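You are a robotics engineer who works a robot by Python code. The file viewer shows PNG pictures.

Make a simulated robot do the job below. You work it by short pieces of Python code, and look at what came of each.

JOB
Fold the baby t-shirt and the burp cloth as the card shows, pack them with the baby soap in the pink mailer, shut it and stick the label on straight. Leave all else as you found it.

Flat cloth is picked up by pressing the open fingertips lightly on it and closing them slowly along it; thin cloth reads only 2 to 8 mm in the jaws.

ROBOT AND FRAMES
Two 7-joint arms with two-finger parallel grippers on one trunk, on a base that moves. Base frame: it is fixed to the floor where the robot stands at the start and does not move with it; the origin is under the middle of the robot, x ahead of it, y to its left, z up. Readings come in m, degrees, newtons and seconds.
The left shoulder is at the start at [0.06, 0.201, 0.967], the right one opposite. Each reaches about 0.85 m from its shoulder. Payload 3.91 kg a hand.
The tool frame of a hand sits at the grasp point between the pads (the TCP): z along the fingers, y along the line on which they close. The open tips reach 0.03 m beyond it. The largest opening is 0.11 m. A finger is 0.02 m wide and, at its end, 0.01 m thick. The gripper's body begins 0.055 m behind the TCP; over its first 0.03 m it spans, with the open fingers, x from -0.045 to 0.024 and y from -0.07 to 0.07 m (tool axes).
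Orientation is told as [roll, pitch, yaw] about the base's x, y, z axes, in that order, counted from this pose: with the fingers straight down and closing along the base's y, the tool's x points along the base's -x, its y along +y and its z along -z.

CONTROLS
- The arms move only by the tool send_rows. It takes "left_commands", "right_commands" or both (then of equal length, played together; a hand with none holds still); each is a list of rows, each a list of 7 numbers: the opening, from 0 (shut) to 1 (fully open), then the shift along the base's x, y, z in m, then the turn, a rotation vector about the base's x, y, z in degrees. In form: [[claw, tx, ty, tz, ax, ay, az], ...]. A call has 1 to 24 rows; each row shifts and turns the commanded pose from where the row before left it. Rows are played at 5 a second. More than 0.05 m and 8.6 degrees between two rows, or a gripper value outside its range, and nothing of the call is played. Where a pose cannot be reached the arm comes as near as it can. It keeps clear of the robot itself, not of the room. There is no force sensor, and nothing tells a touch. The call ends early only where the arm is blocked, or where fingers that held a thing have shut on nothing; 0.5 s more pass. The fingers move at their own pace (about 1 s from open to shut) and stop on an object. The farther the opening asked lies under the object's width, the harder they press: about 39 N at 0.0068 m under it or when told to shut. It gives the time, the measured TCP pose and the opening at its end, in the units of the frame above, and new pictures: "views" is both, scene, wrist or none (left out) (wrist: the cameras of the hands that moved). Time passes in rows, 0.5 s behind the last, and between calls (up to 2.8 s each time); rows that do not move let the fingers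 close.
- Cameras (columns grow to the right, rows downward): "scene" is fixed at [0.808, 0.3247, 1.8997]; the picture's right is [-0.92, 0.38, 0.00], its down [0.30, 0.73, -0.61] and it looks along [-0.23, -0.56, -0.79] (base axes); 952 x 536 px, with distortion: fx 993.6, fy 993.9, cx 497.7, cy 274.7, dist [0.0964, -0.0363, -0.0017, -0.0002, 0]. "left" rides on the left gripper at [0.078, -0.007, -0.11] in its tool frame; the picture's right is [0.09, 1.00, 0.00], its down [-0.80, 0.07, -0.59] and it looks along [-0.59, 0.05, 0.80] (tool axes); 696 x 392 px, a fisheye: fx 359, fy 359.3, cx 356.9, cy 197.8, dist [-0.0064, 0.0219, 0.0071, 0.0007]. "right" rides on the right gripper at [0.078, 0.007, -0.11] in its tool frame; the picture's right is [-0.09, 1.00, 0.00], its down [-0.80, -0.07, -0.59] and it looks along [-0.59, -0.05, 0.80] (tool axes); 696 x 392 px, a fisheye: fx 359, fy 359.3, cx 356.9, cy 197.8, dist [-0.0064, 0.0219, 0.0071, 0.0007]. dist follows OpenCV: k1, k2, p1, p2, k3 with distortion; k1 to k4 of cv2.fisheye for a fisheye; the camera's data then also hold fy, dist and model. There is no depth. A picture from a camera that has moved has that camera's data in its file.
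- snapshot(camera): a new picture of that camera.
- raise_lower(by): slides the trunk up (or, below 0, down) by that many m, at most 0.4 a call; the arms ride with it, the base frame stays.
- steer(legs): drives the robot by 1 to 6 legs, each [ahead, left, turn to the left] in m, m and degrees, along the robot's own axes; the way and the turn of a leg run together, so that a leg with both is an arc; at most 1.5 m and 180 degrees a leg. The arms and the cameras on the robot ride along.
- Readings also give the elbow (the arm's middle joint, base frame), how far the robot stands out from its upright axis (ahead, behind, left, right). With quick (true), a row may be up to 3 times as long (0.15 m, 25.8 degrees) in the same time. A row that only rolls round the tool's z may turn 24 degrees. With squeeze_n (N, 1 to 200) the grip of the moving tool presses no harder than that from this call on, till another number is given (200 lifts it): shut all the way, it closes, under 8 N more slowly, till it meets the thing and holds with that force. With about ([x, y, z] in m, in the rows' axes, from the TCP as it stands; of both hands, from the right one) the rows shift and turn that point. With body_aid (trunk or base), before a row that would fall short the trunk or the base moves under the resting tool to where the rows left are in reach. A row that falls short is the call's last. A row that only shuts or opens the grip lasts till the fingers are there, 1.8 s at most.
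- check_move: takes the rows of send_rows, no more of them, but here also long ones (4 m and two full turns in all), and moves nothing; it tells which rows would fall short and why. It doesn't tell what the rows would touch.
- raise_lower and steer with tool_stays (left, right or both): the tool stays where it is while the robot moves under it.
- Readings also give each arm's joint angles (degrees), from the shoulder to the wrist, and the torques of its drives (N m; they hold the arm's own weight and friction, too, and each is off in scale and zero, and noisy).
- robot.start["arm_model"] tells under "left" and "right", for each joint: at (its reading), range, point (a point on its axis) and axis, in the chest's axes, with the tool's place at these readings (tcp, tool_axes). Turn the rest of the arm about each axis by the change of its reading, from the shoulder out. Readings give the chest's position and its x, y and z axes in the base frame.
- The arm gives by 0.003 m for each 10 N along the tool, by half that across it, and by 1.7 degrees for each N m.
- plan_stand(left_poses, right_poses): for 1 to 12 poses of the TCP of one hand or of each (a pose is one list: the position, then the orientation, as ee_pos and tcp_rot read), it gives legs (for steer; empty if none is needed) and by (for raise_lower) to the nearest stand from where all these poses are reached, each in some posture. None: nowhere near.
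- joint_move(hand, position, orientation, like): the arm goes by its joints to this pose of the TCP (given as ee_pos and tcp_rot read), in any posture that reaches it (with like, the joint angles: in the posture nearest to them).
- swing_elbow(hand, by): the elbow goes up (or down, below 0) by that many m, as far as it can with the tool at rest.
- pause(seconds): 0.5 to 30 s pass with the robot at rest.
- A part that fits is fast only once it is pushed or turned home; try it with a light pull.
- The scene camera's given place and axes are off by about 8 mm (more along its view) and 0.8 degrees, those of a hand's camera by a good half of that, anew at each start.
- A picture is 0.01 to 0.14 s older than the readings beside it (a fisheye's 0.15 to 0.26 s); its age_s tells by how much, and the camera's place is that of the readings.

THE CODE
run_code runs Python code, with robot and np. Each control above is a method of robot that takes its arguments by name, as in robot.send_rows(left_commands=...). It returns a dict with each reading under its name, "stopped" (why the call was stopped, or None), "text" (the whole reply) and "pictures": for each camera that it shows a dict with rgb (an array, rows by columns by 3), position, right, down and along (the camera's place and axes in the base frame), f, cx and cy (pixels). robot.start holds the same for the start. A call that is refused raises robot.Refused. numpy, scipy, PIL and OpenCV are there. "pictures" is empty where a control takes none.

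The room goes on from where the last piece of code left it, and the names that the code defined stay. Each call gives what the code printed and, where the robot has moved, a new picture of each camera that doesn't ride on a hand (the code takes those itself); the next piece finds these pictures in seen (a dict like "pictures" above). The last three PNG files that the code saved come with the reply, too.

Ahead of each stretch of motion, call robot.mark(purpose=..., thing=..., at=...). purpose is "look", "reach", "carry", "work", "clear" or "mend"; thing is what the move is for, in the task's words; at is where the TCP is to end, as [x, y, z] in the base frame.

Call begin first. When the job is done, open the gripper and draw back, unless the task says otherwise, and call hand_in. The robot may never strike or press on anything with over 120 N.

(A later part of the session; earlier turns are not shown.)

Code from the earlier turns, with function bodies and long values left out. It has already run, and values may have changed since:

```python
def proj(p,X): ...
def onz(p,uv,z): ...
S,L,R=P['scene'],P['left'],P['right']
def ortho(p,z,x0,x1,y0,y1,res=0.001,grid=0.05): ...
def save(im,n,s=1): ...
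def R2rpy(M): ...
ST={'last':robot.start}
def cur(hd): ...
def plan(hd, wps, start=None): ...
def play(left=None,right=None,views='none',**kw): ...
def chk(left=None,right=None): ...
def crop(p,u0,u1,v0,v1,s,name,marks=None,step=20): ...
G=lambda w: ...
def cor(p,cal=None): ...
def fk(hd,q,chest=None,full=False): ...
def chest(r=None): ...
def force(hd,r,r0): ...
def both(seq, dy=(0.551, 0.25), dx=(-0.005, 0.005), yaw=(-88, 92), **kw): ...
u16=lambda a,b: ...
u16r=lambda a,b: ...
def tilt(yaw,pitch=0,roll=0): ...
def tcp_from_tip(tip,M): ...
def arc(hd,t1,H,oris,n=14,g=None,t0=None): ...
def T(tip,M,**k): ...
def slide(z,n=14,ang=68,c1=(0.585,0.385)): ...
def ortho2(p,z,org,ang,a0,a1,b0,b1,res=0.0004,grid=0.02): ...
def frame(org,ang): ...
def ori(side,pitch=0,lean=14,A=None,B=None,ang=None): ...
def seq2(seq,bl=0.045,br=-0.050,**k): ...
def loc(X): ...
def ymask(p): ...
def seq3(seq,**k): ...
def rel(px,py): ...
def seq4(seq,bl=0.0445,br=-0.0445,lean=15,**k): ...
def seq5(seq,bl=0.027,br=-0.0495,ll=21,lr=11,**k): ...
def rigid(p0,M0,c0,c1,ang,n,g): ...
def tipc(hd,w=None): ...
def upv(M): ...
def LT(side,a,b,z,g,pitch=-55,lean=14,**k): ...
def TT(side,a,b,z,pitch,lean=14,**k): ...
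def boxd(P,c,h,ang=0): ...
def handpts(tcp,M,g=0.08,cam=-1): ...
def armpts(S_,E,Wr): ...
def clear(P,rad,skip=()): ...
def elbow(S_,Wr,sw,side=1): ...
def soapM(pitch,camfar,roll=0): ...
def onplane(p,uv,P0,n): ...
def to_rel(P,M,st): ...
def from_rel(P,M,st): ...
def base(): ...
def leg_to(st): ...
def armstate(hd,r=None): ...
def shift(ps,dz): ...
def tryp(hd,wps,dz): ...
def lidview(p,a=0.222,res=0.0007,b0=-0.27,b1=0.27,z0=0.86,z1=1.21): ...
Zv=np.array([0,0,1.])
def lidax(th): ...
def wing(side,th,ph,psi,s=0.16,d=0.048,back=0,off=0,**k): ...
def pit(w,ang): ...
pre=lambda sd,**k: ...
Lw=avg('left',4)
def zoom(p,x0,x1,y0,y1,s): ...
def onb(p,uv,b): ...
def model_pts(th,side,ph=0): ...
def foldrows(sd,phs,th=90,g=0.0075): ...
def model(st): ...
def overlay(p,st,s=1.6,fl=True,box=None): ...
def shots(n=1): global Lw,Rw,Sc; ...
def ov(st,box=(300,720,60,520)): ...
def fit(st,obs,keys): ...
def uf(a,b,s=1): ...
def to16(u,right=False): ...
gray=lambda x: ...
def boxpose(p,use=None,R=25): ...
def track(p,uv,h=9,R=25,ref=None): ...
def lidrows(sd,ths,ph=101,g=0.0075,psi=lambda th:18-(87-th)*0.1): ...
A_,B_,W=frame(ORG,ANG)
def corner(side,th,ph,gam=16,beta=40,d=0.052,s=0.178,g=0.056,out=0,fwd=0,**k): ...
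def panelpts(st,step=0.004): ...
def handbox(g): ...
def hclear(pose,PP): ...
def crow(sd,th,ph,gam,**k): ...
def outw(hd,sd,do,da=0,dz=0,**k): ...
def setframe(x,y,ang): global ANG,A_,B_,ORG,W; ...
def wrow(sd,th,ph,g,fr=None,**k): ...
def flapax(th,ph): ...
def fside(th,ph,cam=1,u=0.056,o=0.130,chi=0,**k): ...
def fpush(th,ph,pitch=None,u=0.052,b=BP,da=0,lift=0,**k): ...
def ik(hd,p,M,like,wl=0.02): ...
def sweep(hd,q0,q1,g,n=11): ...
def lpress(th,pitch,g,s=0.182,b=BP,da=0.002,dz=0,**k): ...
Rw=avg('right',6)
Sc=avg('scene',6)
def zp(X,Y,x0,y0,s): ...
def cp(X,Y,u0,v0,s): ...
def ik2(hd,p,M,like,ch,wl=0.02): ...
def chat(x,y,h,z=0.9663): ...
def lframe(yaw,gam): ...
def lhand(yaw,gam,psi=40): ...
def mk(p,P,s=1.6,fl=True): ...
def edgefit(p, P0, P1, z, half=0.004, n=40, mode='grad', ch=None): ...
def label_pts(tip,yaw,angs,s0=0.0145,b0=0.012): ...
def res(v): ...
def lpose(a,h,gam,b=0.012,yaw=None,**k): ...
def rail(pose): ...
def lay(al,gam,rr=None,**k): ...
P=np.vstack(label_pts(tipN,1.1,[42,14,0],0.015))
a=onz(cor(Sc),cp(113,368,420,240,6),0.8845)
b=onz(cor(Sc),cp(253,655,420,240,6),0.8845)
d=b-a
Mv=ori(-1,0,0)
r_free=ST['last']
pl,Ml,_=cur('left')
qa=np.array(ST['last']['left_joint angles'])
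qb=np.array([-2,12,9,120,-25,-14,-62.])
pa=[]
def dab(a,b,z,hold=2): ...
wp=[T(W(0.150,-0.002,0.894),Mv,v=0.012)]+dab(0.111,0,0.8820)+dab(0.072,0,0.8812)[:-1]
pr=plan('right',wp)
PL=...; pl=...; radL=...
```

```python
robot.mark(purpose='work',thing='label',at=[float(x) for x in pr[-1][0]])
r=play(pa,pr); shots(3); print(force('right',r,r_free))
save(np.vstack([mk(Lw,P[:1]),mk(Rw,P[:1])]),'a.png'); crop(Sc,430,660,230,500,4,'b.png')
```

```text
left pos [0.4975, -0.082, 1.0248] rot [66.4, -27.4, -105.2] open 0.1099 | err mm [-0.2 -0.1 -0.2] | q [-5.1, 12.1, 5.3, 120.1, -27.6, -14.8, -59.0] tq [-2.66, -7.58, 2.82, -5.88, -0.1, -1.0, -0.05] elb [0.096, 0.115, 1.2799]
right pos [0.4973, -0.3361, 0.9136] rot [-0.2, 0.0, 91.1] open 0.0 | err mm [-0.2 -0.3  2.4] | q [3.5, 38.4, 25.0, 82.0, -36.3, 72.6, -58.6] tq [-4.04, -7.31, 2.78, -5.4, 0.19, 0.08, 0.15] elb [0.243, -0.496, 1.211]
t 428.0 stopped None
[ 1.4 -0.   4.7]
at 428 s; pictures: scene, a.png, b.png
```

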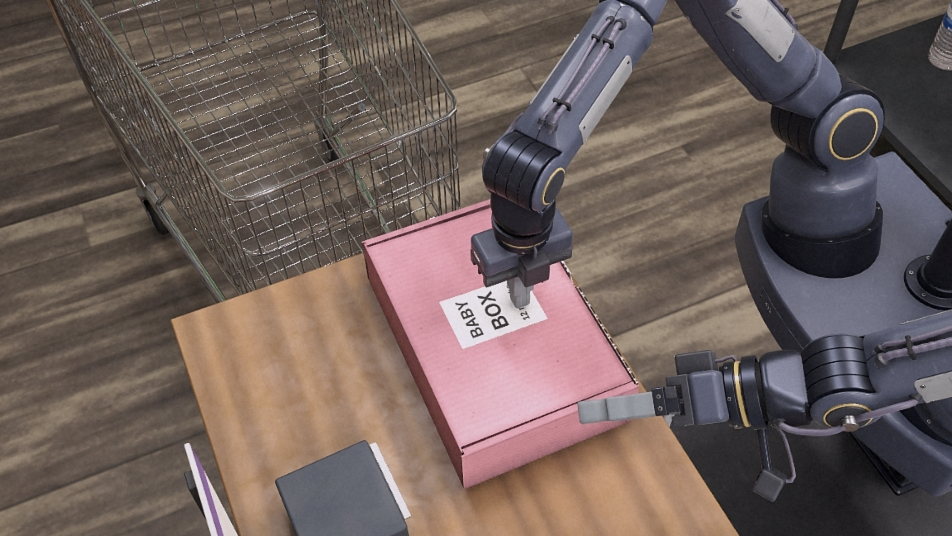

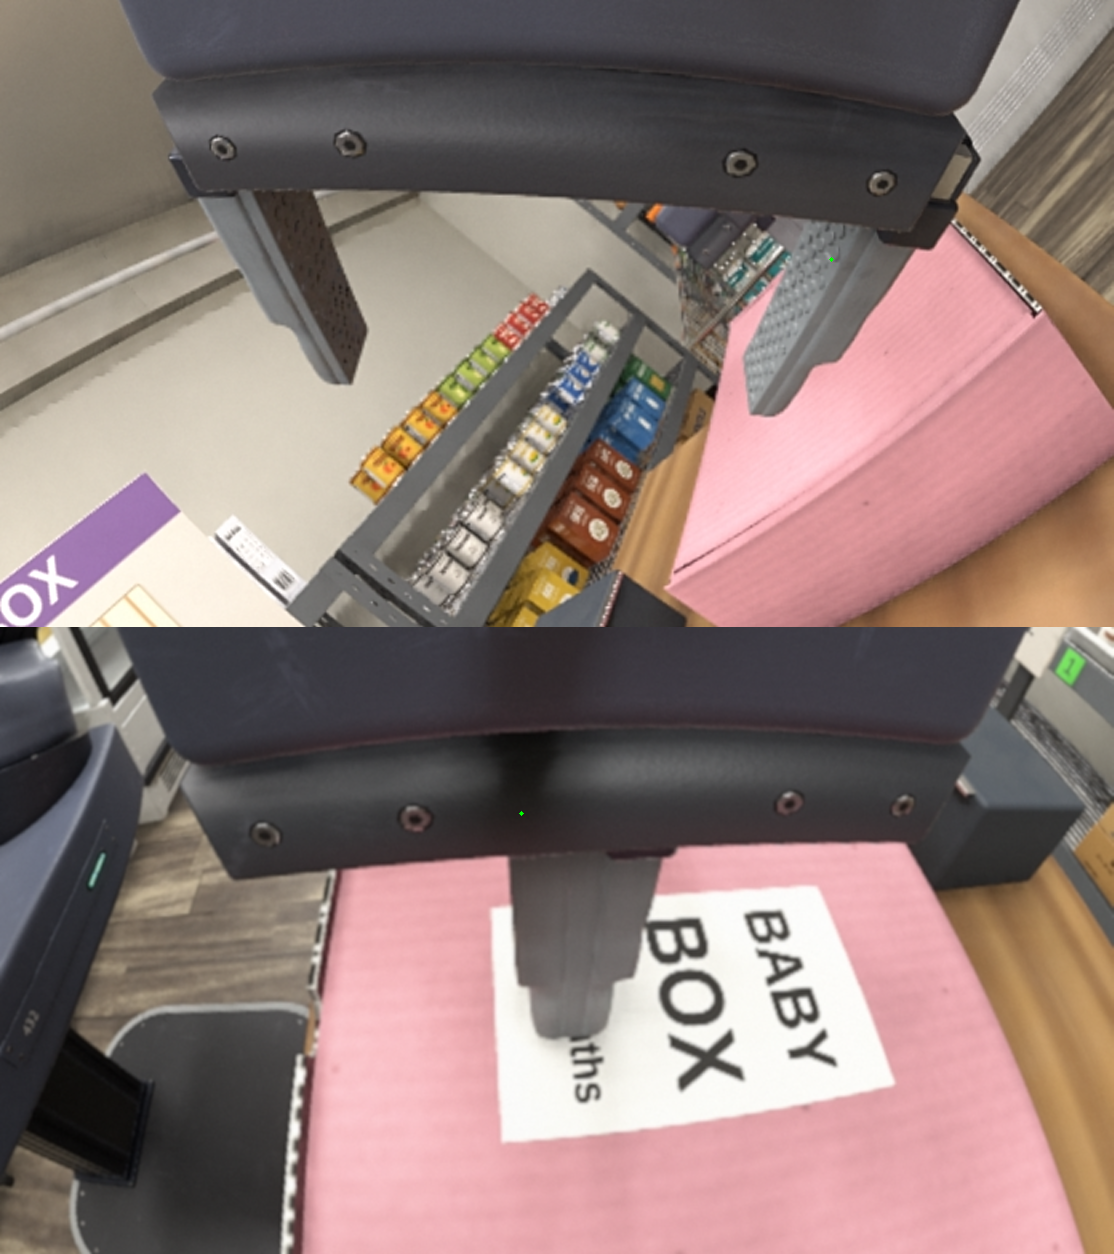

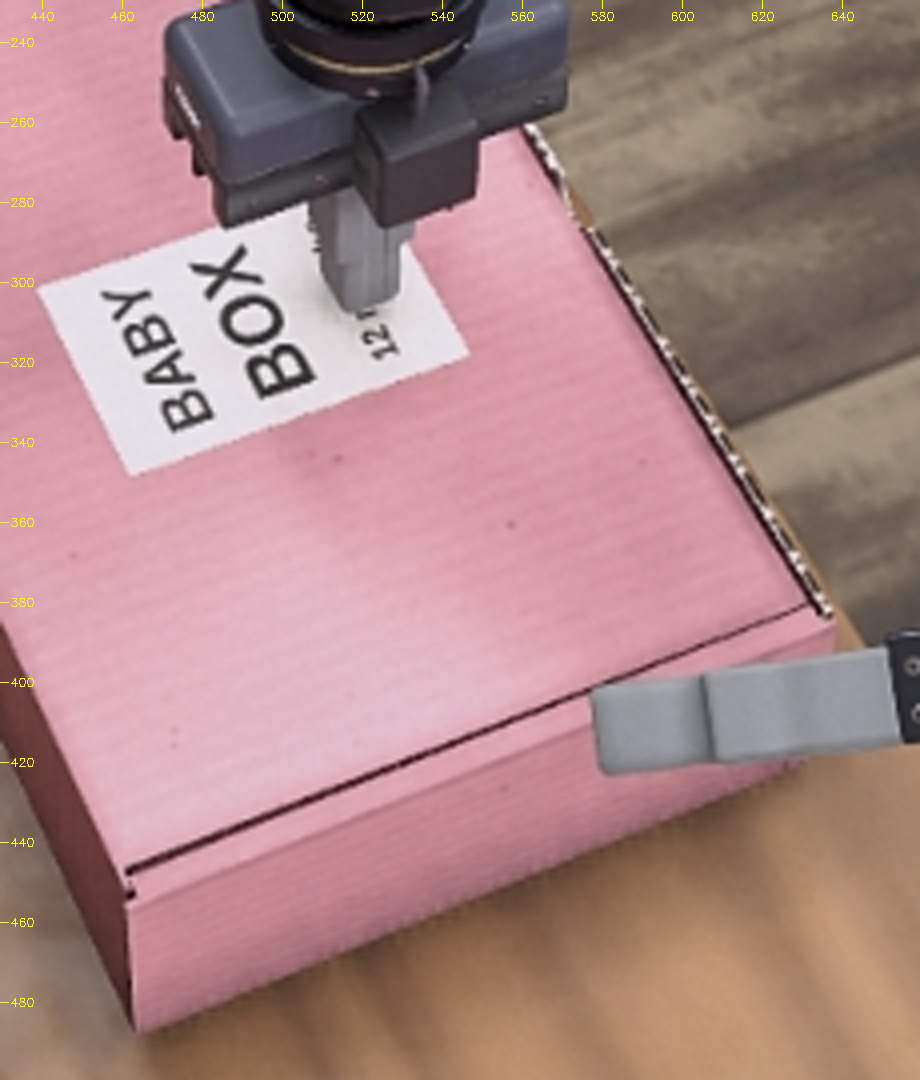

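```python
Mc=ori(-1,-1.0,0); zc=0.8810
def dab2(b): return [T(W(0.111,b,zc+0.005),Mc,v=0.008),T(W(0.111,b,zc),Mc,v=0.005),dict(n=2),T(W(0.111,b,zc+0.014),Mc,v=0.015)]
wp=[T(W(0.072,0,0.895),Mv,v=0.015),T(W(0.085,0.009,0.899),Mc,g=G(0.078),v=0.02),T(W(0.111,0.026,0.896),Mc,n=3)]+dab2(0.026)+[T(W(0.111,-0.026,zc+0.014),Mc,v=0.03)]+dab2(-0.026)
pr=plan('right',wp); print(len(pr))
pb=plan('right',[T(W(0.10,-0.06,0.94),ori(-1,-5,4),g=1.0,v=0.035),T(W(0.05,-0.15,1.03),ori(-1,-12,8),v=0.04)],start=pr[-1])
if chk(None,pr+pb):
    robot.mark(purpose='work',thing='label',at=[float(x) for x in pr[-2][0]])
    r=play(None,pr)
    if not r['stopped']:
        robot.mark(purpose='clear',thing='label',at=[float(x) for x in pb[-1][0]])
        r=play(None,pb)
    shots(5)
    save(np.vstack([mk(Lw,P[:1]),mk(Rw,P[:1])]),'a.png'); save(ortho(cor(Sc),0.884,0.40,0.68,-0.53,-0.12,0.0004,0),'b.png')
```

```text
19
every row is in reach
left pos [0.4977, -0.082, 1.0249] rot [66.4, -27.4, -105.1] open 0.1099 | err mm [ 0.  -0.1 -0.1] | q [-5.1, 12.1, 5.3, 120.2, -27.6, -14.8, -59.1] tq [-2.88, -7.92, 2.74, -5.61, -0.07, -1.0, -0.07] elb [0.096, 0.115, 1.2799]
right pos [0.5365, -0.3606, 0.9249] rot [-1.2, 0.1, 91.1] open 0.0778 | err mm [ 0.   0.5 -0.1] | q [5.1, 41.8, 25.4, 72.2, -37.6, 76.7, -64.0] tq [-4.66, -9.64, 3.44, -7.03, 0.04, 0.06, 0.18] elb [0.258, -0.498, 1.197]
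t 432.4 stopped None
left pos [0.4981, -0.0822, 1.0248] rot [66.4, -27.4, -105.1] open 0.1099 | err mm [ 0.4 -0.3 -0.2] | q [-5.0, 12.2, 5.4, 120.0, -27.8, -14.8, -59.0] tq [-3.17, -7.81, 2.5, -5.84, 0.01, -0.92, -0.1] elb [0.097, 0.115, 1.28]
right pos [0.4731, -0.4912, 1.0592] rot [-12.1, -8.0, 92.8] open 0.1099 | err mm [ 0.8 -0.7  0.1] | q [26.4, 16.2, 30.9, 77.2, -20.6, 77.7, -88.2] tq [-3.0, -7.14, 2.7, -8.48, 0.13, -0.09, 0.17] elb [0.118, -0.546, 1.258]
t 434.0 stopped None
at 434 s; pictures: scene, a.png, b.png
```

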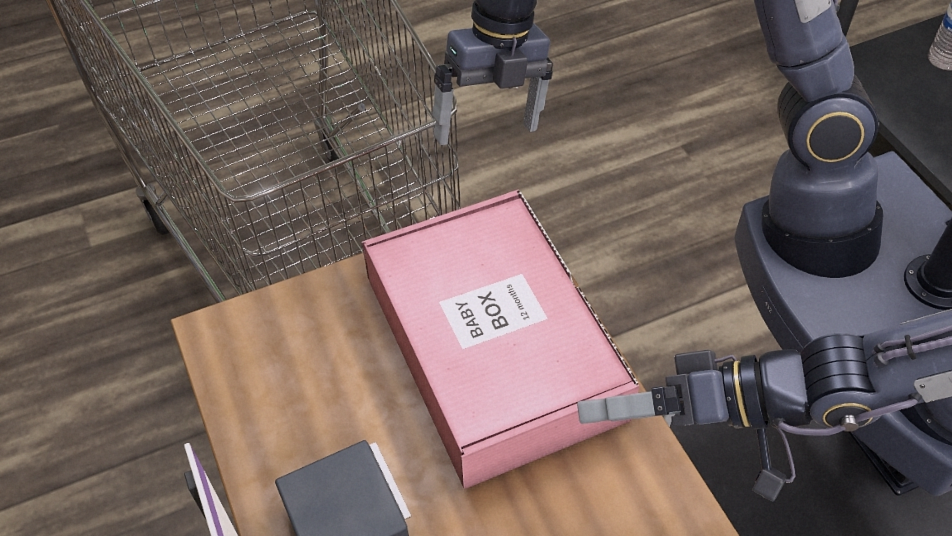

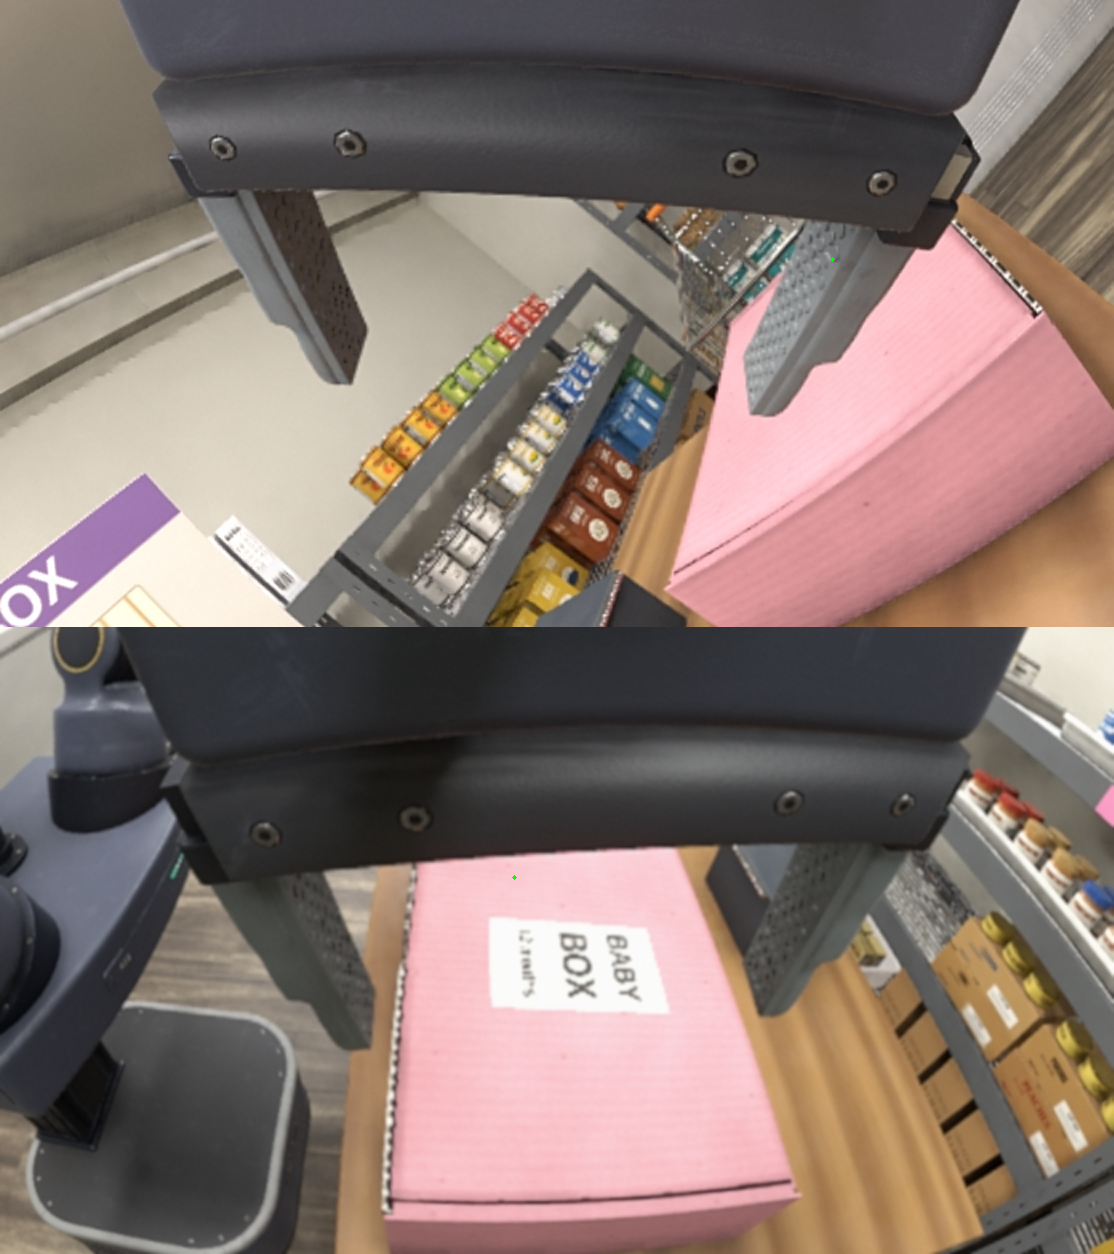

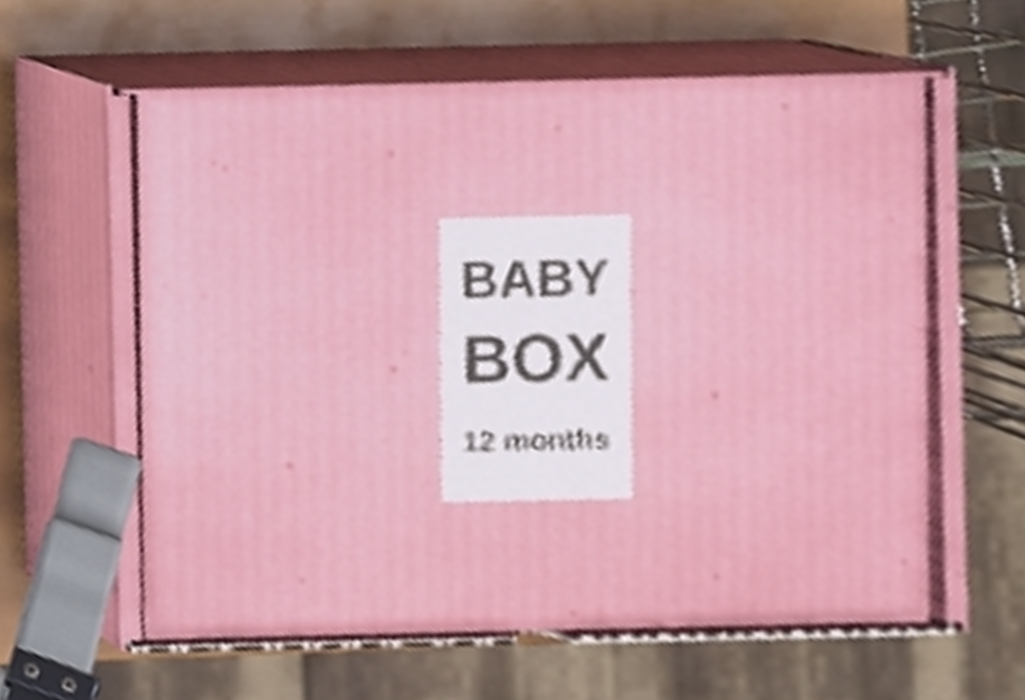

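```python
for nm,a,b,md,chn in (('labL',(0.06,0.0385),(0.16,0.0385),'grad',(0,1,0)),('labR',(0.06,-0.039),(0.16,-0.039),'grad',(0,1,0)),('labF',(0.1683,-0.033),(0.1683,0.033),'grad',(0,1,0)),('labN',(0.054,-0.033),(0.054,0.033),'grad',(0,1,0)),('back',(0.222,-0.15),(0.222,0.15),'grad',None)):
    m,an,e=edgefit(Sc,W(*a,0)[:2],W(*b,0)[:2],0.884,half=0.003,mode=md,ch=chn); print(nm,np.round(loc(np.r_[m,0.884]),4),round(an,2),round(e,4))
print(boxpose(Sc,use=('NLt','NLb','BLb'),R=20))
save(np.vstack([S['rgb'],Sc['rgb']]),'a.png')
```

```text
labL [0.1117 0.0391 0.884 ] 0.58 0.0002
labR [ 0.1105 -0.0374  0.884 ] 0.39 0.0001
labF [ 0.1682 -0.0009  0.884 ] 91.08 0.0001
labN [0.0545 0.0001 0.884 ] 91.14 0.0002
back [0.2224 0.0033 0.884 ] 91.25 0.0001
NRt [ 2.4 -1.5] 0.98 | NLt [-1.7 -2.1] 0.95 | NLb [18.8 -5.1] 0.77 | BLb [-2.7 -1.9] 0.99 | BRb [ 1.1 -3.1] 0.98 | 
 [ 0.4162 -0.3348  0.9127] [  6.8   0.5 -14.    3.5   6.5  -2.9]
[ 0.4162 -0.3348  0.9127]
at 434 s; pictures: a.png
```

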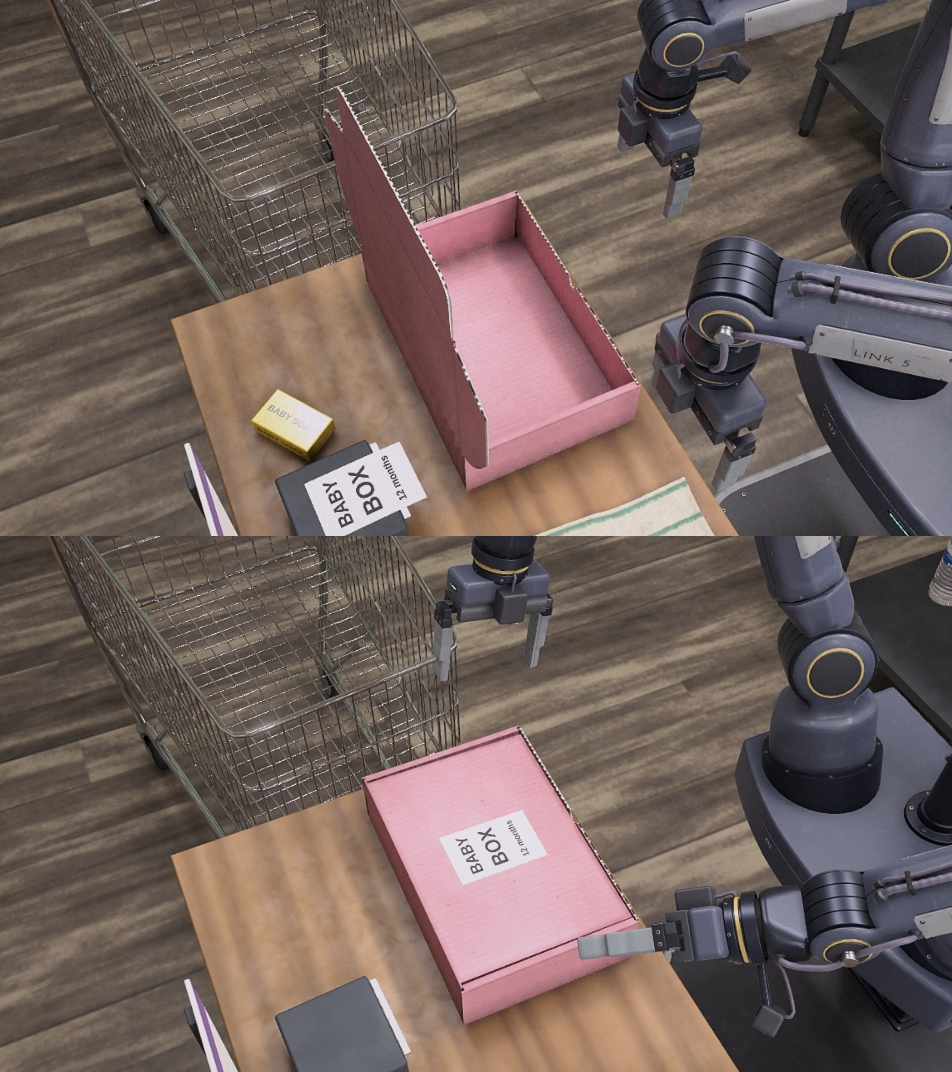

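Request:
hand_in()

```text
Handed in.
```

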